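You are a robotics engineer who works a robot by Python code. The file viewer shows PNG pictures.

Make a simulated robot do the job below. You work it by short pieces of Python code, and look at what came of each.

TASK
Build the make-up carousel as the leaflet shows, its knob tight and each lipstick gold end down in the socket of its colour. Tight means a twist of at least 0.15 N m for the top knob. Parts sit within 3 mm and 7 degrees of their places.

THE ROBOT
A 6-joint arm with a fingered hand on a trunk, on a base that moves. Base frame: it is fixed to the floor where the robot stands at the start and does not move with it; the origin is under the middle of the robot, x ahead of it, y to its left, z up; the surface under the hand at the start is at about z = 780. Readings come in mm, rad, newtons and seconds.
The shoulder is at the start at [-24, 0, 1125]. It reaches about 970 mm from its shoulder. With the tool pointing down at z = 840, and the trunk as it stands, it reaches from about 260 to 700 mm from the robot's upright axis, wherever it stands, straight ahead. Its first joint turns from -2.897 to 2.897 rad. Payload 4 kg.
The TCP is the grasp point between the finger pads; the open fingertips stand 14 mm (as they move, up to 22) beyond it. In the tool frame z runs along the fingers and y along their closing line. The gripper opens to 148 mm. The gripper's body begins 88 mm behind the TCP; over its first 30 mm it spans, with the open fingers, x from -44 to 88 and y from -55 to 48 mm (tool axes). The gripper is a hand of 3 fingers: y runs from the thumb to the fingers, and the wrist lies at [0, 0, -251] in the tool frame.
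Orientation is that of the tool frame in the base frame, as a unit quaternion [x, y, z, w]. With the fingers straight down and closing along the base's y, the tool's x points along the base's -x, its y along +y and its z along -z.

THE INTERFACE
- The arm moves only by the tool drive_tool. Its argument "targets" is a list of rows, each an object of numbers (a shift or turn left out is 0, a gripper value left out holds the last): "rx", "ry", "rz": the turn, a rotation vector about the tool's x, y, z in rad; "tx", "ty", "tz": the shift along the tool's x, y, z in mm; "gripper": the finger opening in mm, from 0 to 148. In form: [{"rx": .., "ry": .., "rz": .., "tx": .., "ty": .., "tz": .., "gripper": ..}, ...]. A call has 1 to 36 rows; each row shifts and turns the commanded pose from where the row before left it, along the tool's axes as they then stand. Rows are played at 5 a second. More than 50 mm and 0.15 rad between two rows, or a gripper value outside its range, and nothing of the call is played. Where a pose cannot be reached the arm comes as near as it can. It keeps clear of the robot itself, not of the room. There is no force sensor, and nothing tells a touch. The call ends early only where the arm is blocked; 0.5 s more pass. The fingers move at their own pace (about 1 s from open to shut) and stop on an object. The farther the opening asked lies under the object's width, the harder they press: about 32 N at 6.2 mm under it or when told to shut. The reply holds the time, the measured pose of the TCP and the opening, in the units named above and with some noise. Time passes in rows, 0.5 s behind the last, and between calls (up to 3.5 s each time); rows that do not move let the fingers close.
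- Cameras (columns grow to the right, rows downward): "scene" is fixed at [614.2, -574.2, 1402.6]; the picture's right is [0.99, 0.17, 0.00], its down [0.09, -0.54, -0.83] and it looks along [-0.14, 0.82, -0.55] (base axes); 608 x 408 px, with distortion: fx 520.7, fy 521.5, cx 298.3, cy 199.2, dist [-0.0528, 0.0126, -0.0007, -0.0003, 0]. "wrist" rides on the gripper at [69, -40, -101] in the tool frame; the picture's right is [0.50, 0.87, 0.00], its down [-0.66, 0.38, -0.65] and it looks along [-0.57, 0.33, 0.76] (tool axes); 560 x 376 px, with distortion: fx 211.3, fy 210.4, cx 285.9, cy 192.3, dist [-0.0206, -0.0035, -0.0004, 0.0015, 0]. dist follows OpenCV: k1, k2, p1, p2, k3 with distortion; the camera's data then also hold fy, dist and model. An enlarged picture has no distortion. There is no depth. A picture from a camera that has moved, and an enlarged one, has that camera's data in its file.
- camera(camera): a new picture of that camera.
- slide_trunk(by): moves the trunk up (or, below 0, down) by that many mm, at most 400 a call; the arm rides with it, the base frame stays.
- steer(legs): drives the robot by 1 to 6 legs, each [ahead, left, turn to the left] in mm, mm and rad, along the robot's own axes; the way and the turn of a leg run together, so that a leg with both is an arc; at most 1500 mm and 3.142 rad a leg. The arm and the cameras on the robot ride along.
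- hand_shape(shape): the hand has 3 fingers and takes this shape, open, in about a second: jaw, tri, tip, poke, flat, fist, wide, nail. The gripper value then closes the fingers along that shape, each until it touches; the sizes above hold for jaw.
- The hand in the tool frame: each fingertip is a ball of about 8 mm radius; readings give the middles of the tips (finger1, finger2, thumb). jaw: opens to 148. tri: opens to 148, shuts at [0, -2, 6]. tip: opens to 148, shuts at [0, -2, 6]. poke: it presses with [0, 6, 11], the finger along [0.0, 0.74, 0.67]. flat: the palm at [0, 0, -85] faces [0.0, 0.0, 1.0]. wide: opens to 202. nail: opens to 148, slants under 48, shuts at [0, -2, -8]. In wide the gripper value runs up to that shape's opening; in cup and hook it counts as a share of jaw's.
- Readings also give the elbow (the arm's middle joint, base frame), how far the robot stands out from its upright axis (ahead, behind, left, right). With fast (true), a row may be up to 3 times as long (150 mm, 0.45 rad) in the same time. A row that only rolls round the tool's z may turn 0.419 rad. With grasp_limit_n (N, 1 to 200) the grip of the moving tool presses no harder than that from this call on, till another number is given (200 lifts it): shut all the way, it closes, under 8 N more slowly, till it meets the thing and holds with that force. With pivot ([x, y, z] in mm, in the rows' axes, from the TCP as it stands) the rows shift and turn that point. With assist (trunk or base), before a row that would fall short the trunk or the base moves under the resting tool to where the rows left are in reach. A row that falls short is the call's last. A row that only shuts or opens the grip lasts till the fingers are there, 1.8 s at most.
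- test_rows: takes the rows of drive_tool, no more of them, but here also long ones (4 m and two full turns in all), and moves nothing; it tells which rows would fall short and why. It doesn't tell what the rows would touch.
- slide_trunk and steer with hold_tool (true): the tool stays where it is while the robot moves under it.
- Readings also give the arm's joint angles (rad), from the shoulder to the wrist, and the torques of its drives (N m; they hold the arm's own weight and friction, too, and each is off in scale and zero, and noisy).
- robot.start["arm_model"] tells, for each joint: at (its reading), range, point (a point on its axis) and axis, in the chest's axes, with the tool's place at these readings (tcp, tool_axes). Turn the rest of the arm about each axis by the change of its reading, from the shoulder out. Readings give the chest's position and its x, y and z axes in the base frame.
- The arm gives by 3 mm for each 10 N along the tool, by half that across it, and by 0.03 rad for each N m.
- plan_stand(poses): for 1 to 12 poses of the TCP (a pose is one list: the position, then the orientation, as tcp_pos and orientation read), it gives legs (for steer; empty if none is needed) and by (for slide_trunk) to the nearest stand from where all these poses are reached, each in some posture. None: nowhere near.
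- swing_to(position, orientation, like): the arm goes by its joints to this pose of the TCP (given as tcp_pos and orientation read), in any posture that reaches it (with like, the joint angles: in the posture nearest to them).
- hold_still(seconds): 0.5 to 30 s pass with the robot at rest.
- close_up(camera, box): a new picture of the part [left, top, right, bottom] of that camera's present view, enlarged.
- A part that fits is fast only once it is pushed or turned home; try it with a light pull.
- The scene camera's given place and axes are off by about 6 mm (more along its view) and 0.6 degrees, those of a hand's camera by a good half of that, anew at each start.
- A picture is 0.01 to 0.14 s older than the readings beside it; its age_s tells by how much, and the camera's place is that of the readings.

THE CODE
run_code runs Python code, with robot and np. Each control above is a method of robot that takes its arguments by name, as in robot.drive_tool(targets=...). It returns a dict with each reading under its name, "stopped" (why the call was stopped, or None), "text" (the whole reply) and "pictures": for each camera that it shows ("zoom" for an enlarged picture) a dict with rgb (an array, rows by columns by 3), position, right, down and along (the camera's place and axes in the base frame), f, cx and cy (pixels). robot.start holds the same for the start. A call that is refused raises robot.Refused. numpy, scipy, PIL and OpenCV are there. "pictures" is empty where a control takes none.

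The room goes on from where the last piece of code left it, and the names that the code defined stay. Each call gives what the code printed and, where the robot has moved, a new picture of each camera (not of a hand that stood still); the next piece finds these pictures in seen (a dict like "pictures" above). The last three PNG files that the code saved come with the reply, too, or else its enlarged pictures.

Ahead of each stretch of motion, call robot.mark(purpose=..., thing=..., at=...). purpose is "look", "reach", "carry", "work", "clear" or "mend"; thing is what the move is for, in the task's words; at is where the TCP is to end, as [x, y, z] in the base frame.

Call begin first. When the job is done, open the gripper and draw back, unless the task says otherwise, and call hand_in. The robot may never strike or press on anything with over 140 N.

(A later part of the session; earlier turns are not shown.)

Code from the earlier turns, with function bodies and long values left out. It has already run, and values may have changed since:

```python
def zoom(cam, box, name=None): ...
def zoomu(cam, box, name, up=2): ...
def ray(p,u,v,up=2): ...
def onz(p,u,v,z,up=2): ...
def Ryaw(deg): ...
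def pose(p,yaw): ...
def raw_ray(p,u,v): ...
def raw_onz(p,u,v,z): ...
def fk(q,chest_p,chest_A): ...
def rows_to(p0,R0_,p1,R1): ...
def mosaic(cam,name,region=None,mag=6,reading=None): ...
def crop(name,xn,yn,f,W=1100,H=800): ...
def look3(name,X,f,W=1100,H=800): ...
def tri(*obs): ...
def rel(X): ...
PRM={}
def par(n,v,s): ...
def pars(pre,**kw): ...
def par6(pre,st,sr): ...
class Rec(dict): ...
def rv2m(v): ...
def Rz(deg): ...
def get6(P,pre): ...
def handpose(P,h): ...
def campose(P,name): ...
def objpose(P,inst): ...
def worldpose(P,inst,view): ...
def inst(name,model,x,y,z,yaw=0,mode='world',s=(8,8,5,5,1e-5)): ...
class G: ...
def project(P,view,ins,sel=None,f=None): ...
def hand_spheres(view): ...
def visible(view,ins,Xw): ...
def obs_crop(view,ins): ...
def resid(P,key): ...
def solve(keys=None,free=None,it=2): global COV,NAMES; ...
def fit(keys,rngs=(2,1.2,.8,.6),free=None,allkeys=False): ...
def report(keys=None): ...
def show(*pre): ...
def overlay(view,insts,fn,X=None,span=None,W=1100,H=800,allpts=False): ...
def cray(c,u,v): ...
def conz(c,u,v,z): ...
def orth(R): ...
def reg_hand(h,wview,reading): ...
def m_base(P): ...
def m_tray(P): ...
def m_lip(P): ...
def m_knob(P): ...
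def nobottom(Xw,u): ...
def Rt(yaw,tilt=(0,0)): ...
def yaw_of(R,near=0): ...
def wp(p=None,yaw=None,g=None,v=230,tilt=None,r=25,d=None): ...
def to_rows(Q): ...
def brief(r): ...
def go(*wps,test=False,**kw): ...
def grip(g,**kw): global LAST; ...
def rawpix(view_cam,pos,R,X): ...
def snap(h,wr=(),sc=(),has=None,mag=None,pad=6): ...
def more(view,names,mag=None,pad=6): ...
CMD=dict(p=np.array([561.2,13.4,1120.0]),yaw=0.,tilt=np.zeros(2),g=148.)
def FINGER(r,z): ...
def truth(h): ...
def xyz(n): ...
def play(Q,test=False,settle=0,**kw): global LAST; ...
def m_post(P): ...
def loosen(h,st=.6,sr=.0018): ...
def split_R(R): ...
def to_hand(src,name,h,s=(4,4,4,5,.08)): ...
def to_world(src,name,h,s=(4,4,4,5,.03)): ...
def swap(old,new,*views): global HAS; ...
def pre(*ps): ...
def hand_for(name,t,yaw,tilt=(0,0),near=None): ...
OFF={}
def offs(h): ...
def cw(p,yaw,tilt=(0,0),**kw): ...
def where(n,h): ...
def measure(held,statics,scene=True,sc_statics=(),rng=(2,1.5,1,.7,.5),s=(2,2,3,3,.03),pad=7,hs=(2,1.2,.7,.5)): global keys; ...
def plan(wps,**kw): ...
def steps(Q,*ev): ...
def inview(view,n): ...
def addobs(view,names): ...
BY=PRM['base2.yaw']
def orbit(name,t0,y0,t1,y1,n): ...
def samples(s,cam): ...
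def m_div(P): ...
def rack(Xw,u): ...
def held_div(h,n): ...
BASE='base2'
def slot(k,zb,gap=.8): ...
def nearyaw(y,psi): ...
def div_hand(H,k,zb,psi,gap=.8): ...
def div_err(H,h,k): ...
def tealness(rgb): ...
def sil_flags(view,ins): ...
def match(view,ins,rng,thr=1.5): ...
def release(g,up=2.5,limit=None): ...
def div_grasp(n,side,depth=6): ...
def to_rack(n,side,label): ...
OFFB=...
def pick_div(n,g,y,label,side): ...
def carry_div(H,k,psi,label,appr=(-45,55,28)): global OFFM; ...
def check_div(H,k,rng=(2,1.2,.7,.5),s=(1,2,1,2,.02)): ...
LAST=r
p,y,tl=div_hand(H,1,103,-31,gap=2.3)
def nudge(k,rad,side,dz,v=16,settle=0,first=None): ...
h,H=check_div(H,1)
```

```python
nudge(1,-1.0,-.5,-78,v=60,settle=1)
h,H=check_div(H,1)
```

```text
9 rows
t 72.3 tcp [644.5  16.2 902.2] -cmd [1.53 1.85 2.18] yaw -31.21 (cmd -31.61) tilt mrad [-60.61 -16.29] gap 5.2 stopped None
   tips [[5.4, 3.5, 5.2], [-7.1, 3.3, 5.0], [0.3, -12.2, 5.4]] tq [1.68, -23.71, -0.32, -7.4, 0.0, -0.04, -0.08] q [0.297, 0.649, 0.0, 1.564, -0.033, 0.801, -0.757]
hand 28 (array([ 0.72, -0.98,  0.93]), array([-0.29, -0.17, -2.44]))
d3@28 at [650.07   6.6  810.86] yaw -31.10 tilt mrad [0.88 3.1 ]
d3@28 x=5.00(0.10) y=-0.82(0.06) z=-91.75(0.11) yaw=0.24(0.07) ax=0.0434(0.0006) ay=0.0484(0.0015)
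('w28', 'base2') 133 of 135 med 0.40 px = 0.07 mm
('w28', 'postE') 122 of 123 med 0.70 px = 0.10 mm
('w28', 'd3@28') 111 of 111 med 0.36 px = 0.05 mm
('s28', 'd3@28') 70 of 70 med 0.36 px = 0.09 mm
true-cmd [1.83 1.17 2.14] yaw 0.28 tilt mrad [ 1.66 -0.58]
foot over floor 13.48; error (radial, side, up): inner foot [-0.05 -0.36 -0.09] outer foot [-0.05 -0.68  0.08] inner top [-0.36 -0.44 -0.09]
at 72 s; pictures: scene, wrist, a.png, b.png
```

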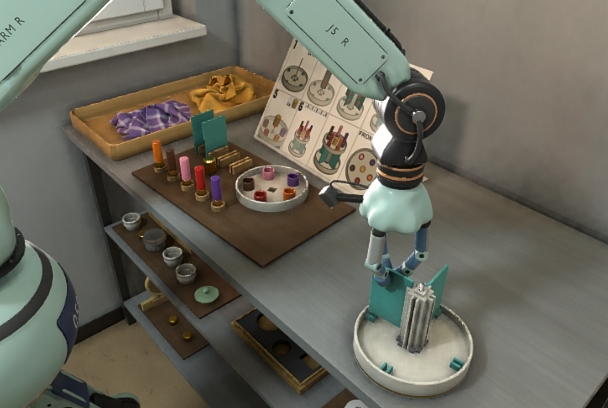

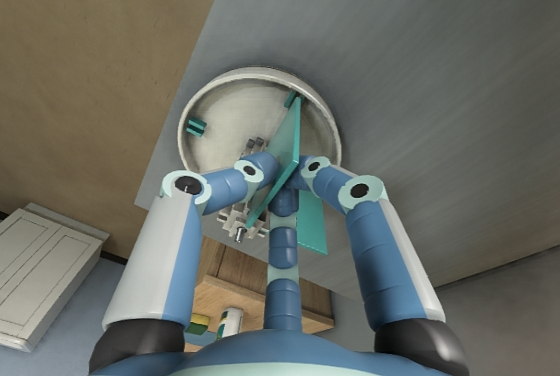

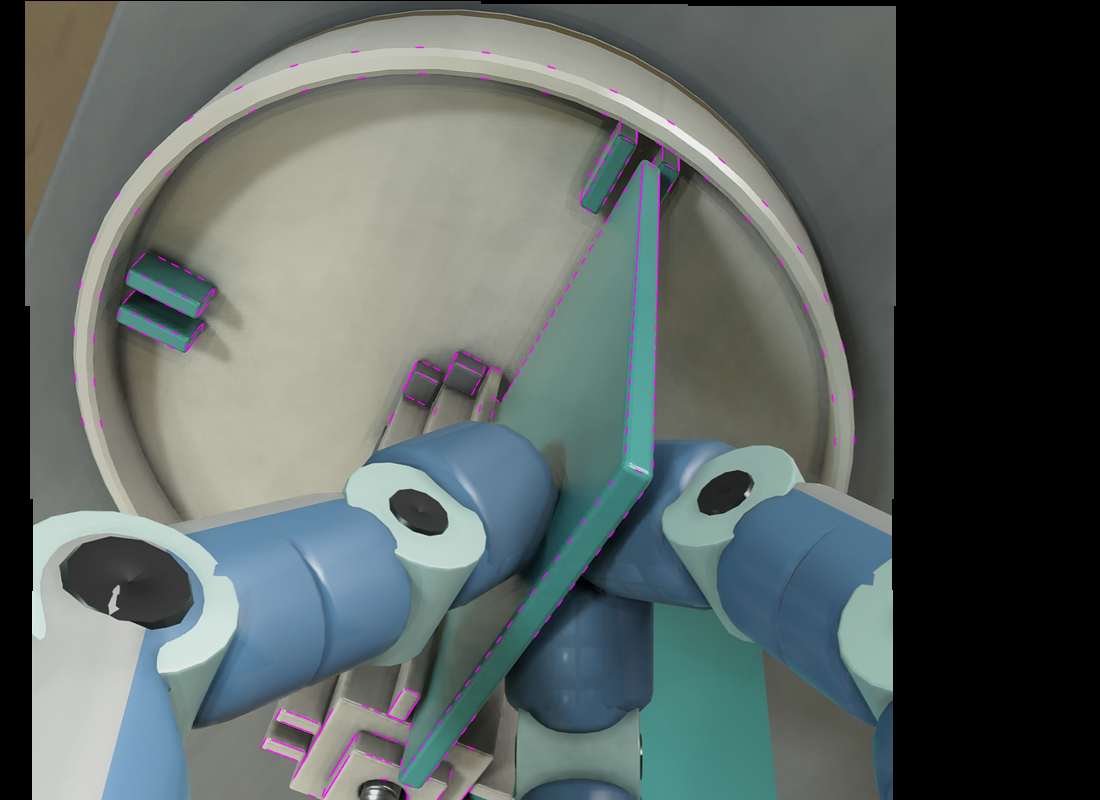

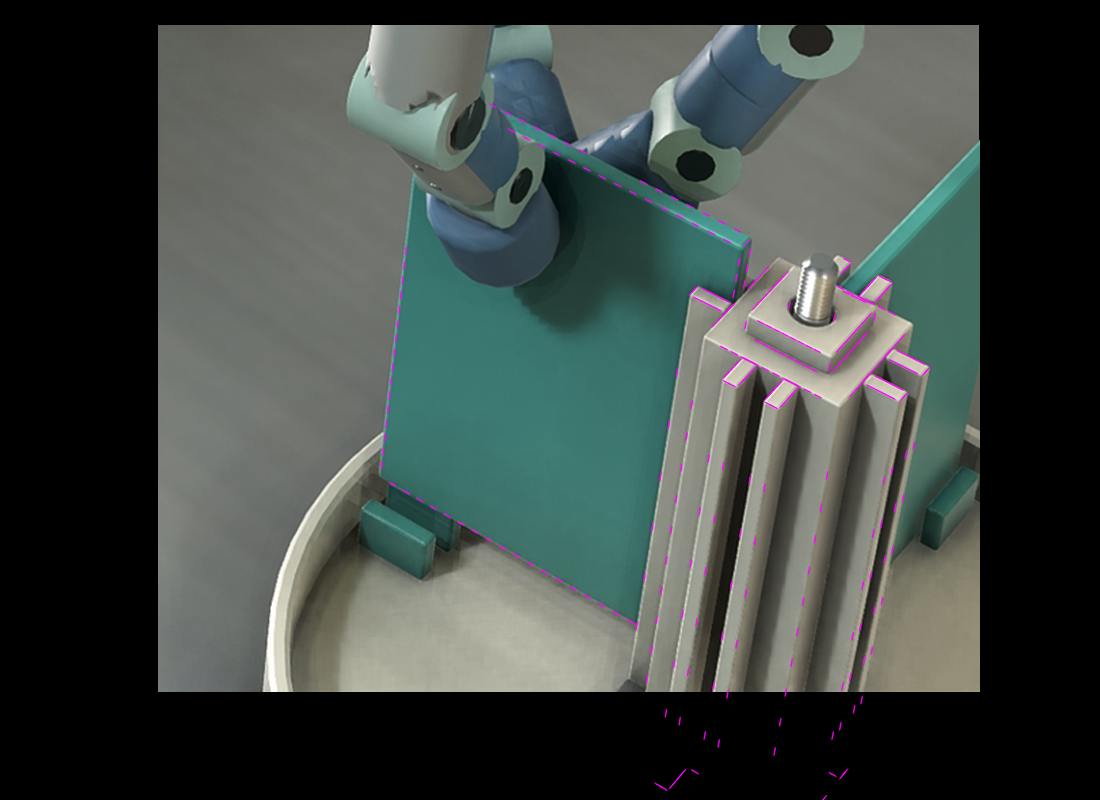

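```python
robot.mark(purpose='work',thing='divider 2',at=(CMD['p']+OFF['p']-[0,0,13.5]).tolist())
nudge(1,.2,.5,-15.5,v=20,first=2.5,settle=1)
h,H=check_div(H,1)
```

```text
6 rows
t 73.7 tcp [644.   13.9 888.5] -cmd [ 1.46 -0.12  3.98] yaw -31.21 (cmd -31.61) tilt mrad [-60.61 -16.29] gap 5.4 stopped None
   tips [[5.4, 3.5, 5.2], [-6.3, 4.0, 5.7], [0.3, -12.2, 5.4]] tq [1.99, -21.92, -0.3, -6.77, -0.21, -0.14, -0.03] q [0.297, 0.675, 0.0, 1.566, -0.035, 0.773, -0.756]
hand 29 (array([ 0.11,  1.13, -1.65]), array([ 0.48, -3.  , -0.83]))
d3@29 at [650.23   5.8  796.91] yaw -30.49 tilt mrad [-5.37  0.44]
d3@29 x=5.23(0.11) y=-1.04(0.06) z=-91.12(0.12) yaw=0.82(0.08) ax=0.0383(0.0006) ay=0.0440(0.0017)
('w29', 'base2') 128 of 129 med 0.52 px = 0.09 mm
('w29', 'postE') 170 of 171 med 1.02 px = 0.14 mm
('w29', 'd3@29') 102 of 102 med 0.35 px = 0.05 mm
('s29', 'd3@29') 54 of 55 med 0.43 px = 0.11 mm
true-cmd [2.19 0.92 3.04] yaw 0.31 tilt mrad [ 2.1  -2.16]
foot over floor -0.47; error (radial, side, up): inner foot [-0.59 -0.07  0.07] outer foot [-0.59  0.21 -0.06] inner top [-0.36 -0.54  0.07]
at 74 s; pictures: scene, wrist, a.png, b.png
```

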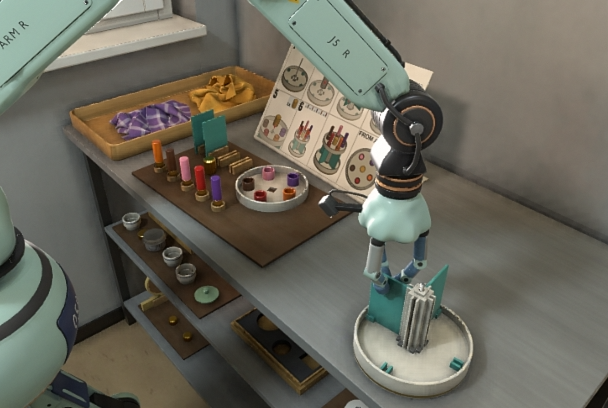

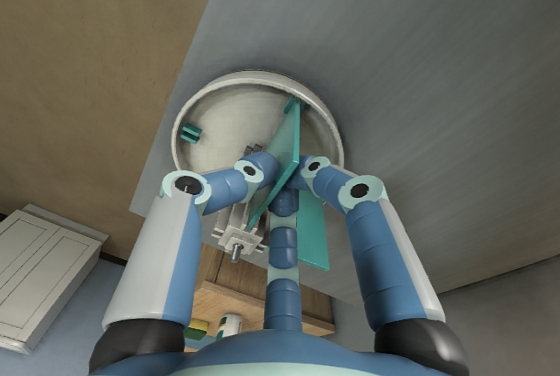

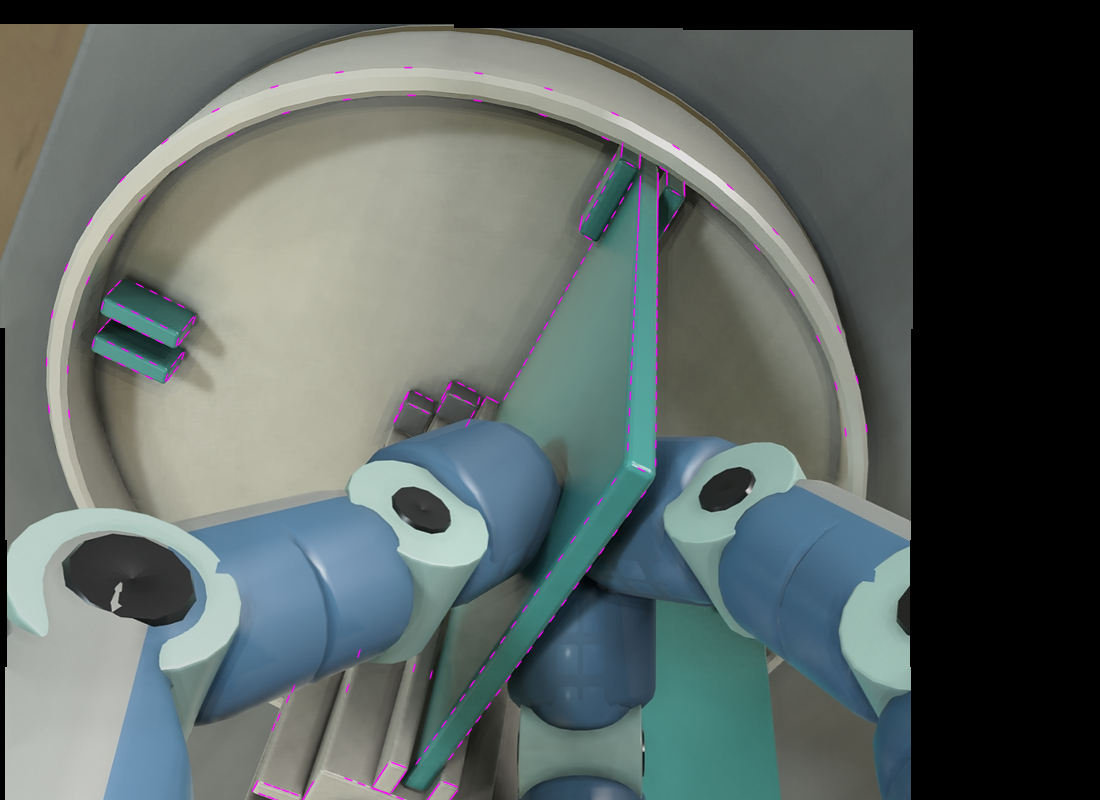

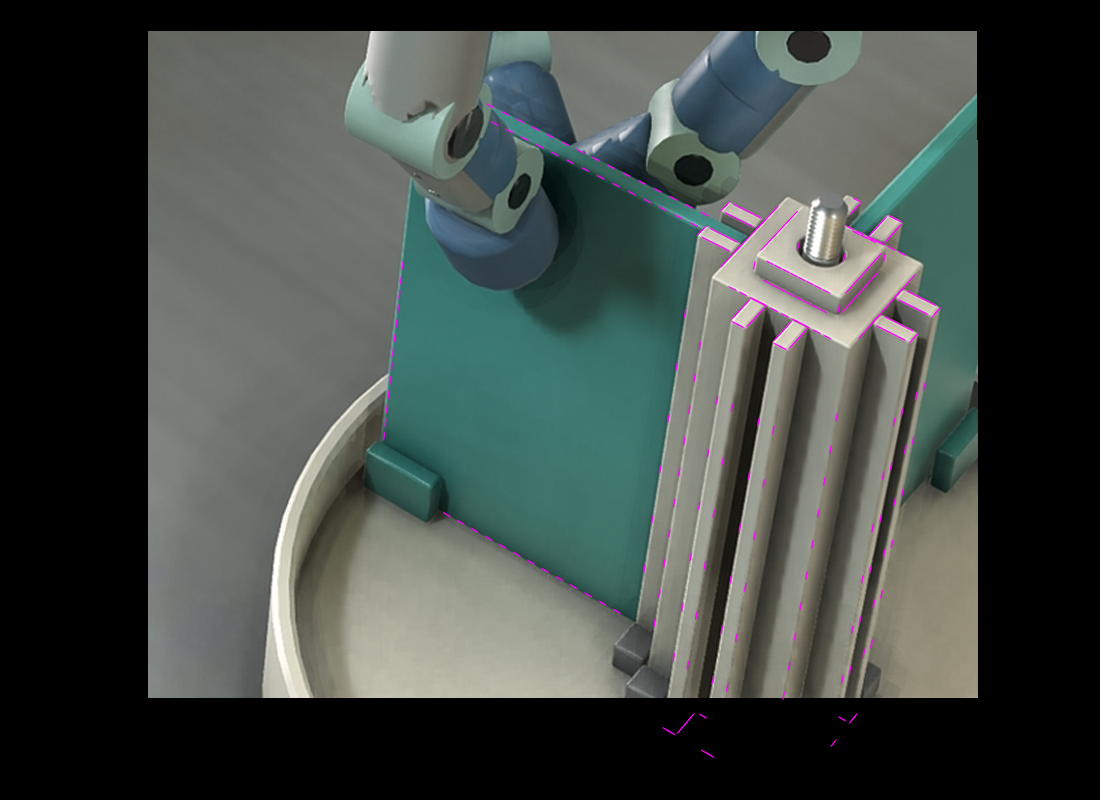

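```python
robot.mark(purpose='clear',thing='divider 2',at=(CMD['p']+OFF['p']).tolist())
to_world(H,'e2',h,s=(1,1,.3,1,.01));swap(H,'e2')
if release(20,up=1.5):
    OFFM=dict(p=np.array([-.8,-.3,.6]),yaw=.15,tilt=np.array([0,0.]))
    h,g,y=to_rack('d2',1,'divider 3')
```

```text
2 rows
t 75.1 tcp [642.9  14.4 888.7] -cmd [0.36 0.38 2.68] yaw -31.21 (cmd -31.61) tilt mrad [-60.61 -16.29] gap 20.4 stopped None
   tips [[15.8, 8.3, 5.2], [-15.6, 8.3, 6.0], [-0.2, -18.1, 5.9]] tq [1.62, -24.42, -0.34, -7.42, -0.01, 0.03, -0.12] q [0.297, 0.672, 0.0, 1.571, -0.035, 0.771, -0.756]
tip radii [17.85 17.67 18.1 ]
[232.07 511.67 877.37] 54.439240336514125
20 rows
t 79.5 tcp [234.  512.2 901.7] -cmd [1.13 0.23 0.93] yaw 54.26 (cmd 54.29) tilt mrad [-1.78 -0.91] gap 32.5 stopped None
   tips [[21.2, 11.9, 6.0], [-20.9, 11.4, 6.0], [-0.5, -23.8, 6.3]] tq [-0.75, -27.34, -0.43, -7.93, 0.1, -0.02, -0.1] q [-0.817, 0.86, 0.0, 1.206, -0.113, 0.99, -1.103]
hand 30 (array([-0.76,  2.55, -0.22]), array([-0.69,  3.92,  0.36]))
('w30', 'knob') 21 of 59 med 0.58 px = 0.07 mm
('w30', 'd2') 99 of 138 med 0.42 px = 0.06 mm
('s30', 'd2') 85 of 112 med 0.74 px = 0.29 mm
d2 x=232.28(0.10) y=502.23(0.34) z=785.61(0.09) yaw=54.18(0.09) ax=-0.0172(0.0036) ay=-0.0251(0.0013)
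true-cmd [0.27 1.15 0.15] yaw -0.03 tilt mrad [-4.71 -0.3 ]
hand [233.14 513.12 900.91] grasp [232.25 511.42 877.37] 54.182755276793415
at 79 s; pictures: scene, wrist, a.png, b.png
```

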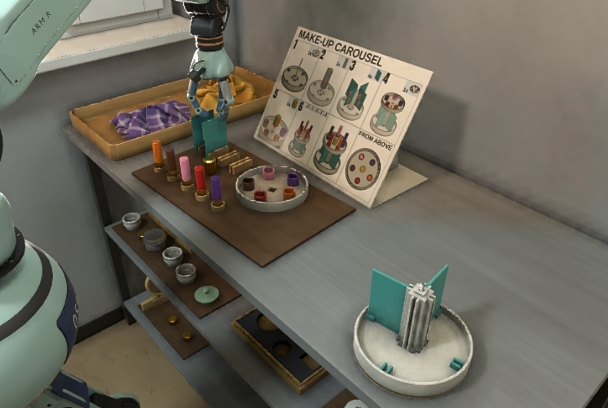

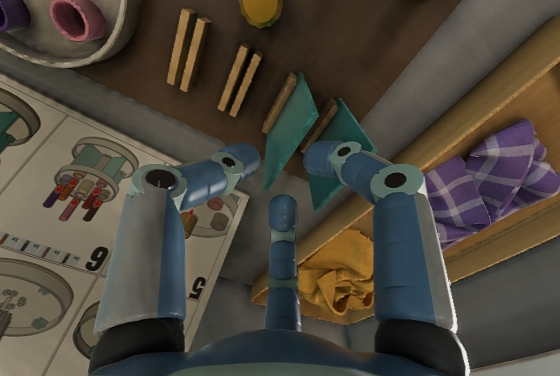

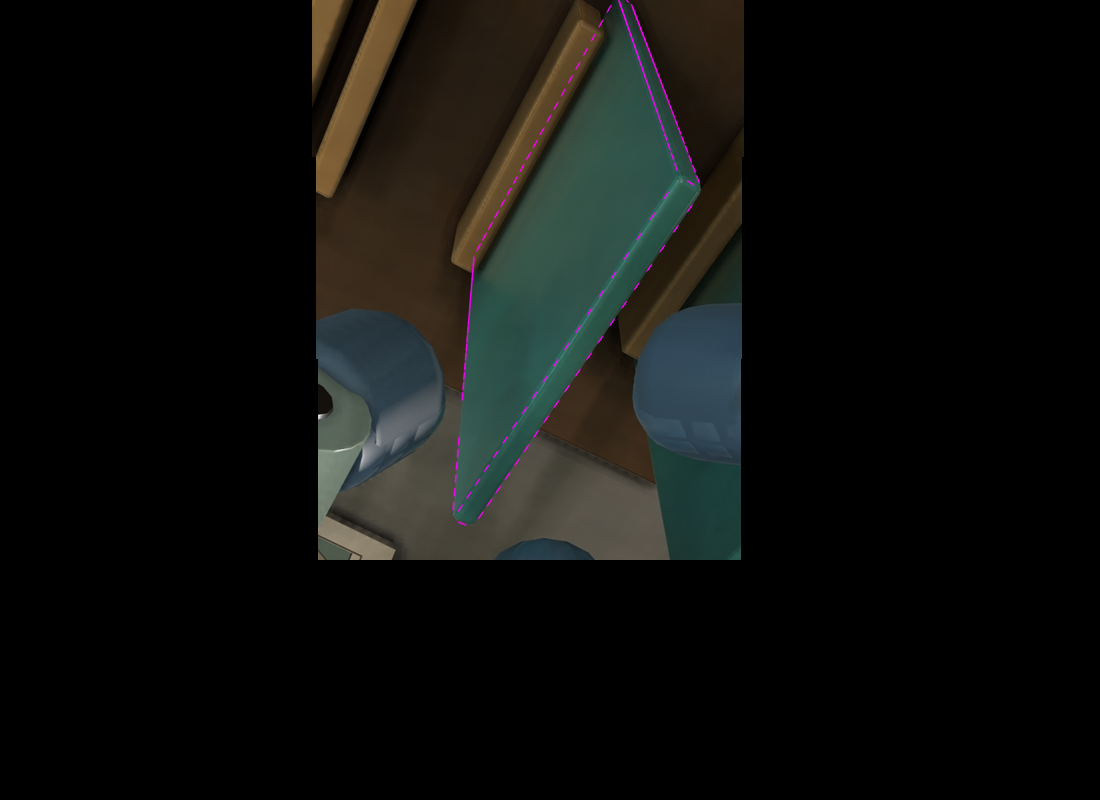

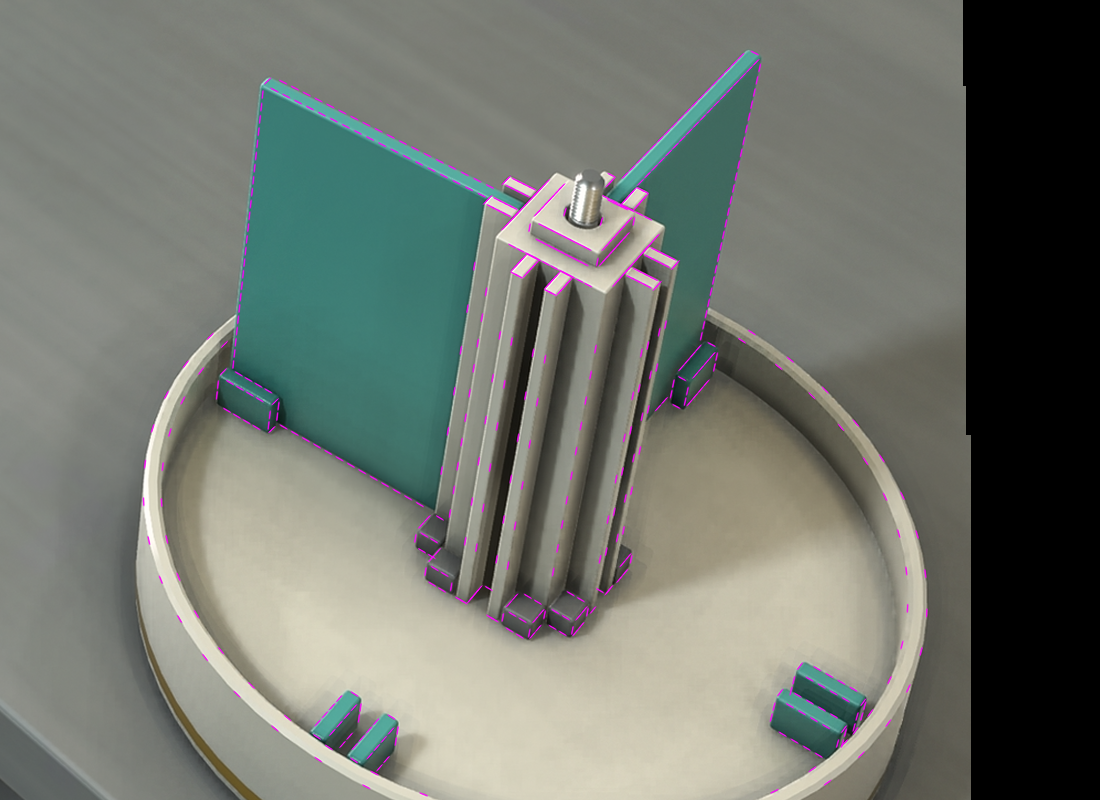

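```python
def expect_hang(H,side):
    t,R=objpose(PRM,H);gp=t+R@[0,0,86];PRM[H+'.ax']=.042;PRM[H+'.ay']=-.044*side;t,R=objpose(PRM,H);t=np.array([gp[0],-3.8,gp[2]])-R@[0,0,86]
    PRM[H+'.x'],PRM[H+'.y'],PRM[H+'.z']=t+[0,0,.5];PRM[H+'.yaw']=0.2;print('expected',t)
def carry_div(H,k,psi,label,appr):
    global OFFM
    OFF.update(OFFB)
    p,y,tl=div_hand(H,k,106,psi,gap=2.3);print(p,y,tl)
    robot.mark(purpose='carry',thing=label,at=p.tolist())
    Q=plan([wp(d=[0,0,105],v=110,r=55),cw(p+appr,y,tl,r=32),cw(p,y,tl,v=100)]);Q=np.vstack([Q[:1],Q])
    play(Q,test=True);play(Q,settle=2)
    return check_div(H,k,rng=(5,4,3,2,1.2,.7,.5),s=(5,5,3,3,.06))
OFF.update(p=(OFF['p']+OFFM['p'])/2,tilt=np.zeros(2))
H=pick_div('d2',g,y,'divider 3',1)
OFFB=dict(p=np.array([1.1,1.,2.5]),yaw=.3,tilt=np.array([.002,-.001]))
if LAST['finger_gap']<7 and abs(PRM[H+'.ax'])<.07:
    expect_hang(H,1);h,H=carry_div(H,3,-31,'divider 3',(-6,8,36))
```

```text
3 rows
t 80.5 tcp [232.3 511.7 879.6] -cmd [-0.21  0.7   2.6 ] yaw 54.26 (cmd 54.22) tilt mrad [-1.78 -0.91] gap 32.5 stopped None
   tips [[21.2, 11.9, 6.0], [-20.9, 11.4, 6.0], [-0.5, -23.8, 6.3]] tq [-0.74, -26.8, -0.36, -7.72, 0.09, -0.01, -0.12] q [-0.815, 0.89, 0.0, 1.218, -0.117, 0.948, -1.1]
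t 82.0 tcp [232.2 511.6 879.5] -cmd [-0.31  0.6   2.5 ] yaw 54.26 (cmd 54.22) tilt mrad [-1.78 -0.91] gap 6.2 stopped None
   tips [[8.2, 4.7, 6.9], [-11.0, 7.3, 6.0], [0.2, -12.8, 6.6]] tq [-0.68, -26.49, -0.34, -8.09, 0.01, -0.03, -0.07] q [-0.815, 0.89, 0.0, 1.218, -0.117, 0.946, -1.1]
hand 31 (array([-0.24,  0.21, -0.56]), array([-0.1 ,  2.21,  1.06]))
('w31', 'knob') 26 of 59 med 1.24 px = 0.14 mm
('w31', 'd2@31') 88 of 127 med 0.32 px = 0.04 mm
('s31', 'd2@31') 81 of 109 med 0.47 px = 0.19 mm
d2@31 x=-7.27(0.36) y=-5.99(0.43) z=-92.79(0.14) yaw=0.79(0.09) ax=-0.0183(0.0043) ay=-0.0003(0.0035)
expected [ -3.51  -0.19 -92.64]
[738.87 -42.43 995.19] -31.778377740132143 [-0.01  0.06]
24 rows every row is in reach
fingertips at the last pose, as now bent (base frame): [[734.0, -34.0, 989.0], [751.0, -42.0, 989.0], [732.0, -54.0, 990.0]]
26 rows
t 87.3 tcp [739.  -43.9 994.9] -cmd [ 1.23 -0.47  2.21] yaw -31.94 (cmd -32.08) tilt mrad [-12.06  59.63] gap 6.1 stopped None
   tips [[6.2, 5.0, 5.3], [-6.8, 5.1, 3.8], [-0.3, -9.9, 6.5]] tq [1.92, -27.95, -0.49, -8.73, -0.04, 0.02, -0.08] q [0.452, 0.813, 0.0, 0.958, 0.051, 1.311, -0.937]
hand 32 (array([-0.59, -0.44,  0.63]), array([-1.93, -2.29, -1.6 ]))
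d2@32 at [730.05 -38.78 903.64] yaw -32.19 tilt mrad [47.27 17.67]
d2@32 x=-6.73(0.07) y=3.15(0.05) z=-91.65(0.13) yaw=-0.06(0.06) ax=0.0723(0.0006) ay=-0.0016(0.0011)
('w32', 'base2') 191 of 240 med 0.43 px = 0.09 mm
('w32', 'postE') 254 of 255 med 0.46 px = 0.07 mm
('w32', 'd2@32') 124 of 124 med 0.24 px = 0.03 mm
('s32', 'd2@32') 117 of 117 med 0.39 px = 0.08 mm
true-cmd [ 1.58 -0.39  2.29] yaw 0.03 tilt mrad [ 1.4  -3.07]
foot over floor 106.26; error (radial, side, up): inner foot [-0.32  2.81  1.18] outer foot [-0.37  2.25 -1.06] inner top [ 3.58 -0.22  1.05]
at 87 s; pictures: scene, wrist, c.png, a.png, b.png
```

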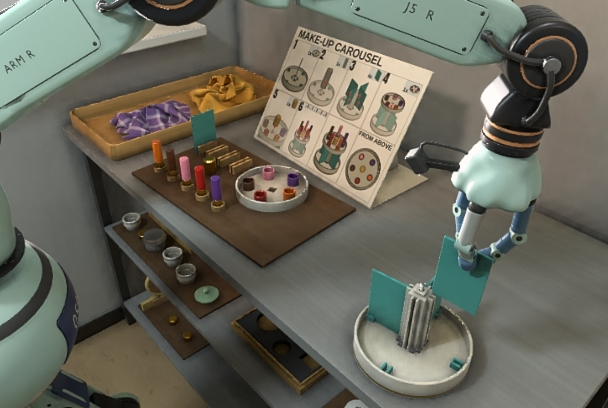

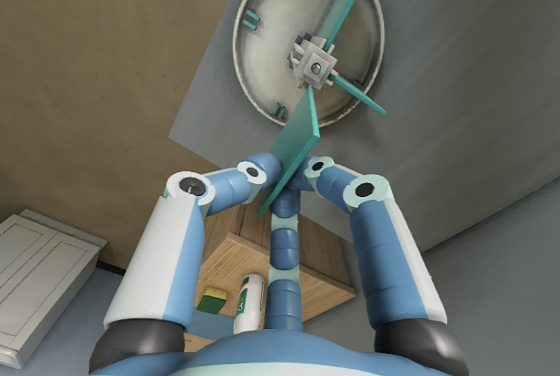

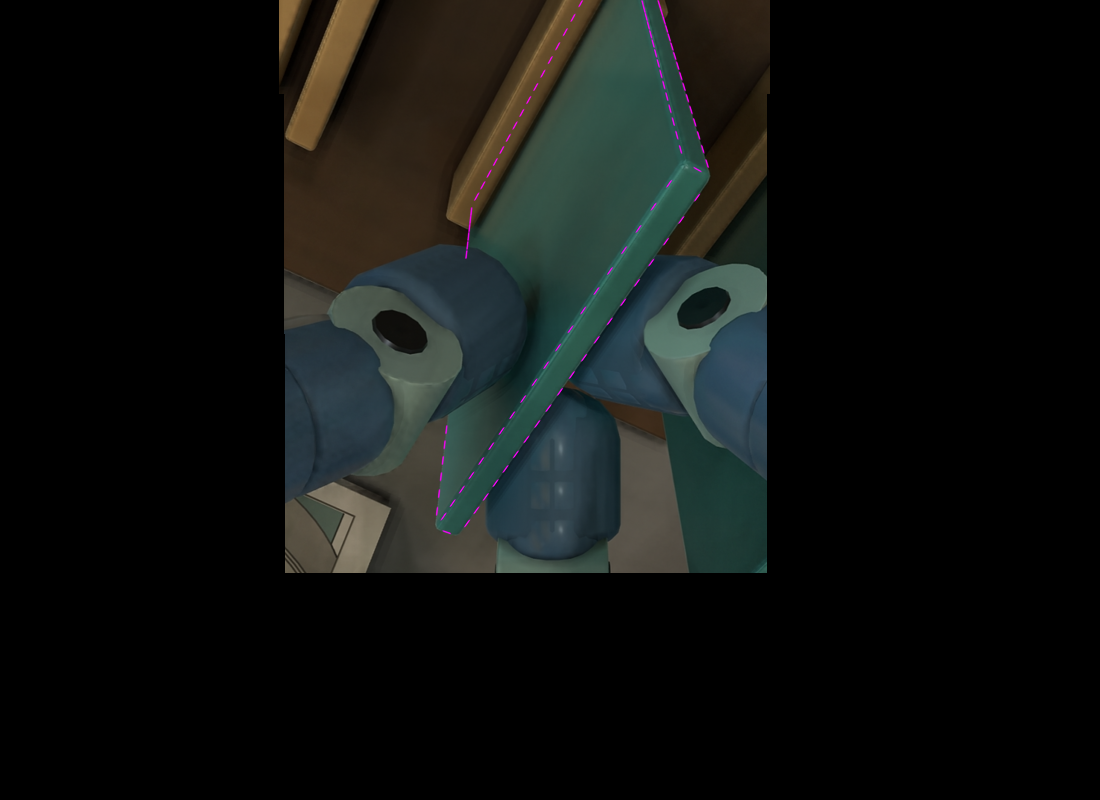

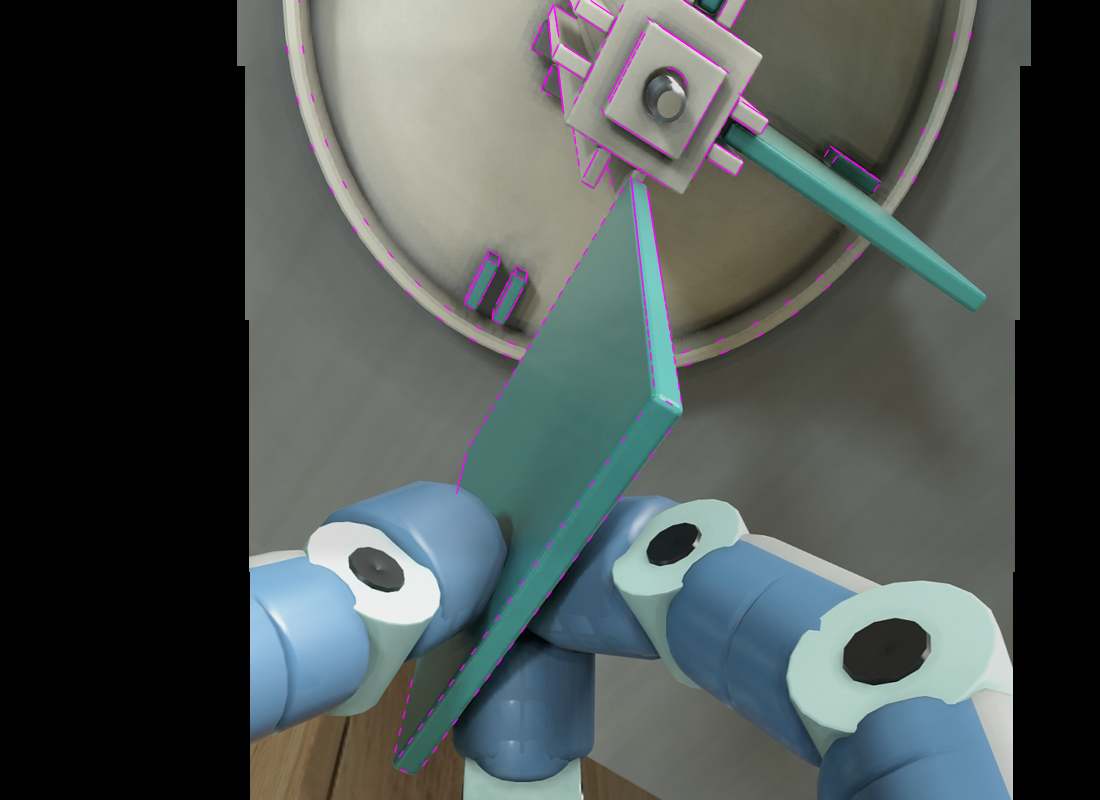

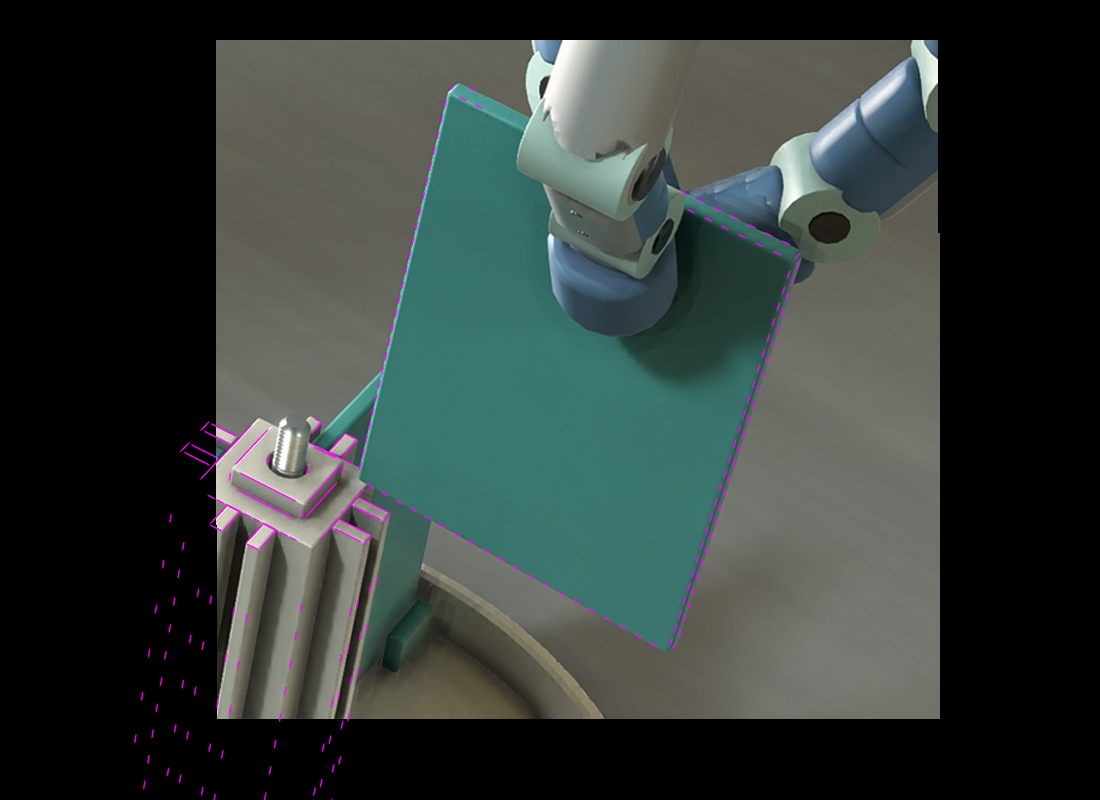

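```python
p,y,tl=div_hand(H,3,103,-31,gap=2.3)
robot.mark(purpose='carry',thing='divider 3',at=p.tolist())
go(cw(p,y,tl,v=25),settle=1)
h,H=check_div(H,3)
```

```text
5 rows
t 88.4 tcp [738.  -41.6 992.8] -cmd [1.59 0.53 3.09] yaw -31.58 (cmd -31.55) tilt mrad [-66.3   37.45] gap 6.1 stopped None
   tips [[6.2, 5.0, 5.3], [-6.8, 5.1, 3.8], [-0.3, -9.9, 6.5]] tq [2.01, -27.56, -0.4, -9.02, -0.14, 0.06, -0.03] q [0.428, 0.798, 0.0, 0.991, -0.007, 1.276, -0.904]
hand 33 (array([-0.1 , -1.15, -0.19]), array([-0.27, -0.82, -0.64]))
d2@33 at [730.79 -41.26 900.8 ] yaw -31.69 tilt mrad [-2.1  -1.19]
d2@33 x=-6.81(0.08) y=3.33(0.05) z=-91.66(0.13) yaw=-0.07(0.06) ax=0.0742(0.0006) ay=-0.0005(0.0011)
('w33', 'base2') 183 of 234 med 0.33 px = 0.06 mm
('w33', 'postE') 256 of 258 med 0.54 px = 0.08 mm
('w33', 'd2@33') 124 of 124 med 0.25 px = 0.03 mm
('s33', 'd2@33') 116 of 116 med 0.61 px = 0.13 mm
true-cmd [1.92 0.43 2.75] yaw -0.07 tilt mrad [-2.8  -4.12]
foot over floor 103.42; error (radial, side, up): inner foot [ 1.57  0.85 -0.06] outer foot [1.57 0.75 0.06] inner top [ 1.37  0.97 -0.06]
at 88 s; pictures: scene, wrist, a.png, b.png
```

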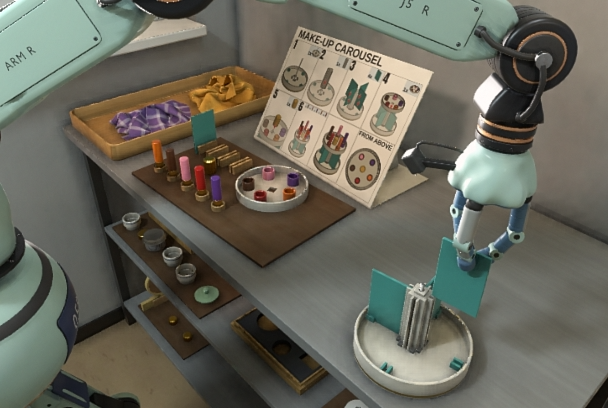

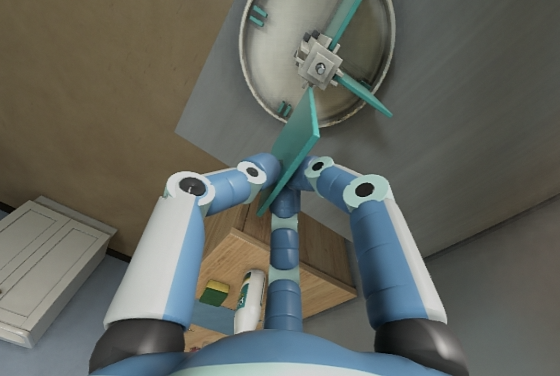

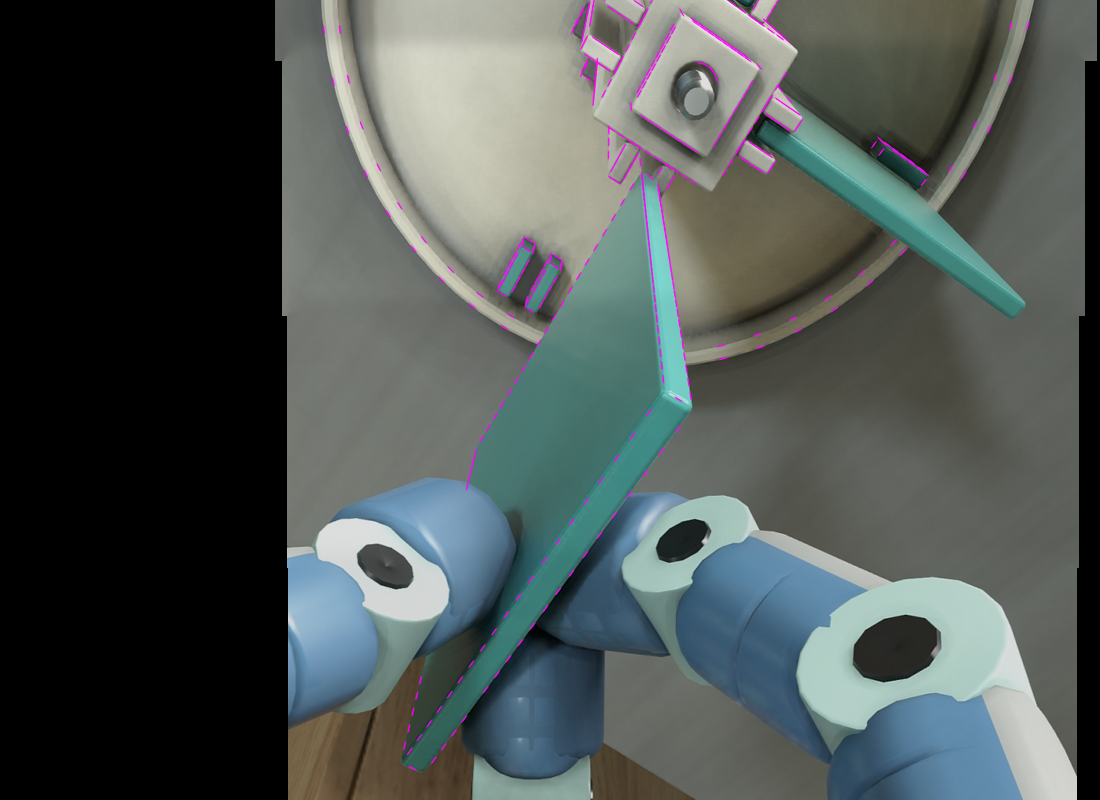

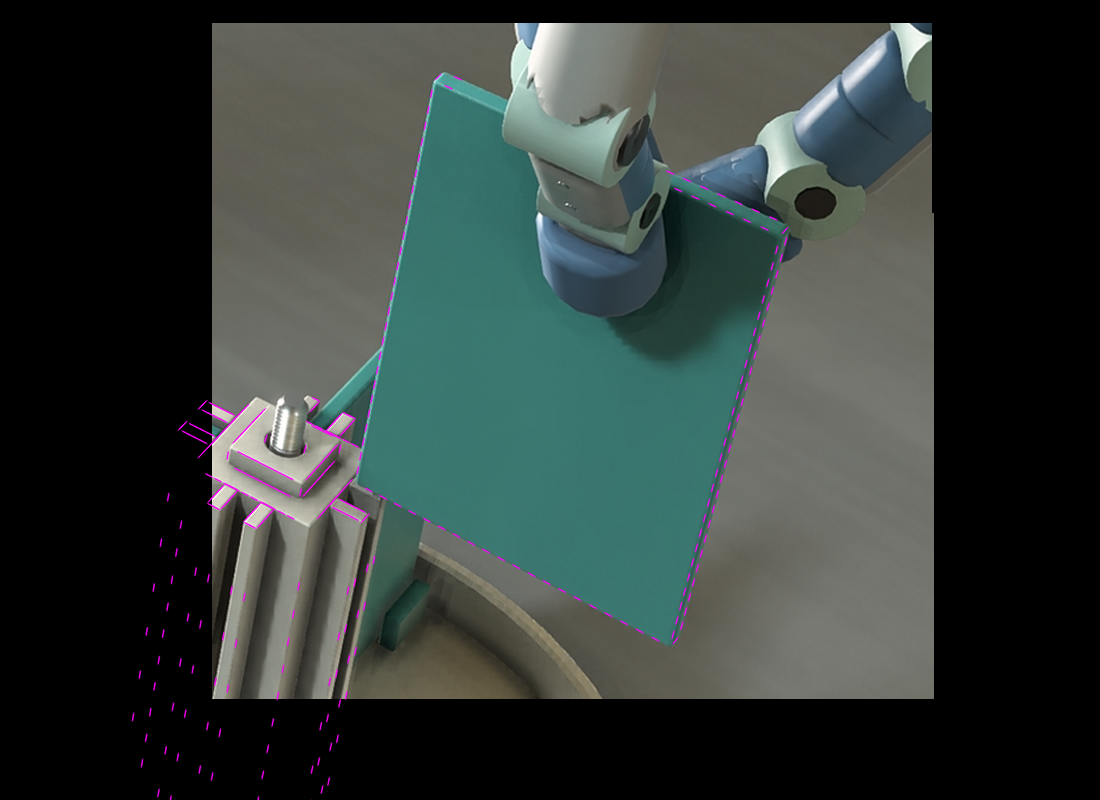

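```python
def errs(H,h,k):
    t,R=worldpose(PRM,H,'w'+h);zb=t[2]-xyz(BASE)[2];t0,y0=slot(k,zb);A=Rz(y0);s=np.sign((A.T@R)[0,0]);w=PRM['D.w']
    f=lambda x,z:(A.T@(t+R@[s*x,0,z]-t0)-[x,0,z]);return zb,f(-w+3,0),f(w-6,0),f(-w+3,98)
def feed(H,h,k,label):
    zb,a,b,c=errs(H,h,k)
    robot.mark(purpose='carry',thing=label,at=(CMD['p']+OFF['p']-[0,0,zb]).tolist())
    nudge(k,0,-.7*a[1],93-zb,first=1.5)
    h,H=check_div(H,k);zb,a,b,c=errs(H,h,k)
    if zb<95 and abs(a[1])<1 and abs(a[2])<.6:
        nudge(k,.6-c[0],-.5*c[1],13.5-zb,v=60,settle=1);h,H=check_div(H,k)
    return h,H
h,H=feed(H,h,3,'divider 3')
```

```text
4 rows
t 89.7 tcp [737.  -40.9 980.5] -cmd [0.9  1.75 1.21] yaw -31.72 (cmd -31.55) tilt mrad [-65.75  39.48] gap 6.1 stopped None
   tips [[6.2, 5.0, 5.3], [-6.9, 6.5, 4.3], [-0.3, -9.9, 6.5]] tq [1.73, -27.33, -0.36, -8.99, -0.01, -0.02, -0.04] q [0.426, 0.808, 0.0, 1.004, -0.007, 1.253, -0.902]
hand 34 (array([ 0.04, -1.28,  1.06]), array([-0.28, -2.02,  2.22]))
d2@34 at [730.2  -41.53 889.83] yaw -31.48 tilt mrad [-12.97   6.16]
d2@34 x=-6.90(0.08) y=2.18(0.05) z=-91.64(0.13) yaw=0.15(0.06) ax=0.0614(0.0006) ay=0.0003(0.0011)
('w34', 'base2') 182 of 231 med 0.39 px = 0.07 mm
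('w34', 'postE') 255 of 256 med 0.55 px = 0.08 mm
('w34', 'd2@34') 119 of 121 med 0.25 px = 0.03 mm
('s34', 'd2@34') 113 of 113 med 0.56 px = 0.12 mm
true-cmd [2.31 1.63 2.09] yaw -0.08 tilt mrad [-3.23 -4.19]
foot over floor 92.45; error (radial, side, up): inner foot [ 1.22  0.21 -0.04] outer foot [1.22 0.3  0.04] inner top [ 1.07  1.61 -0.05]
9 rows
t 91.5 tcp [736.7 -42.9 903.8] -cmd [1.41 0.2  3.45] yaw -31.72 (cmd -31.55) tilt mrad [-65.75  39.48] gap 6.1 stopped None
   tips [[6.4, 5.0, 3.6], [-7.2, 5.3, 4.6], [-0.3, -9.9, 6.5]] tq [1.95, -27.86, -0.53, -8.24, 0.0, 0.02, -0.04] q [0.421, 0.895, 0.0, 1.07, -0.007, 1.101, -0.895]
hand 35 (array([-0.26,  0.32, -0.33]), array([ 1.12, -1.06,  2.94]))
d2@35 at [728.97 -41.36 811.32] yaw -31.72 tilt mrad [-0.62  1.8 ]
d2@35 x=-7.07(0.12) y=3.27(0.05) z=-91.52(0.10) yaw=-0.10(0.06) ax=0.0742(0.0006) ay=0.0026(0.0015)
('w35', 'base2') 155 of 205 med 0.61 px = 0.09 mm
('w35', 'postE') 237 of 237 med 0.75 px = 0.08 mm
('w35', 'd2@35') 70 of 71 med 0.24 px = 0.03 mm
('s35', 'd2@35') 93 of 94 med 0.59 px = 0.14 mm
true-cmd [1.51 1.21 2.49] yaw -0.06 tilt mrad [-3.04 -3.74]
foot over floor 13.94; error (radial, side, up): inner foot [ 0.06 -0.11  0.04] outer foot [ 0.06 -0.31 -0.03] inner top [0.18 0.04 0.04]
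at 92 s; pictures: scene, wrist, a.png, b.png
```

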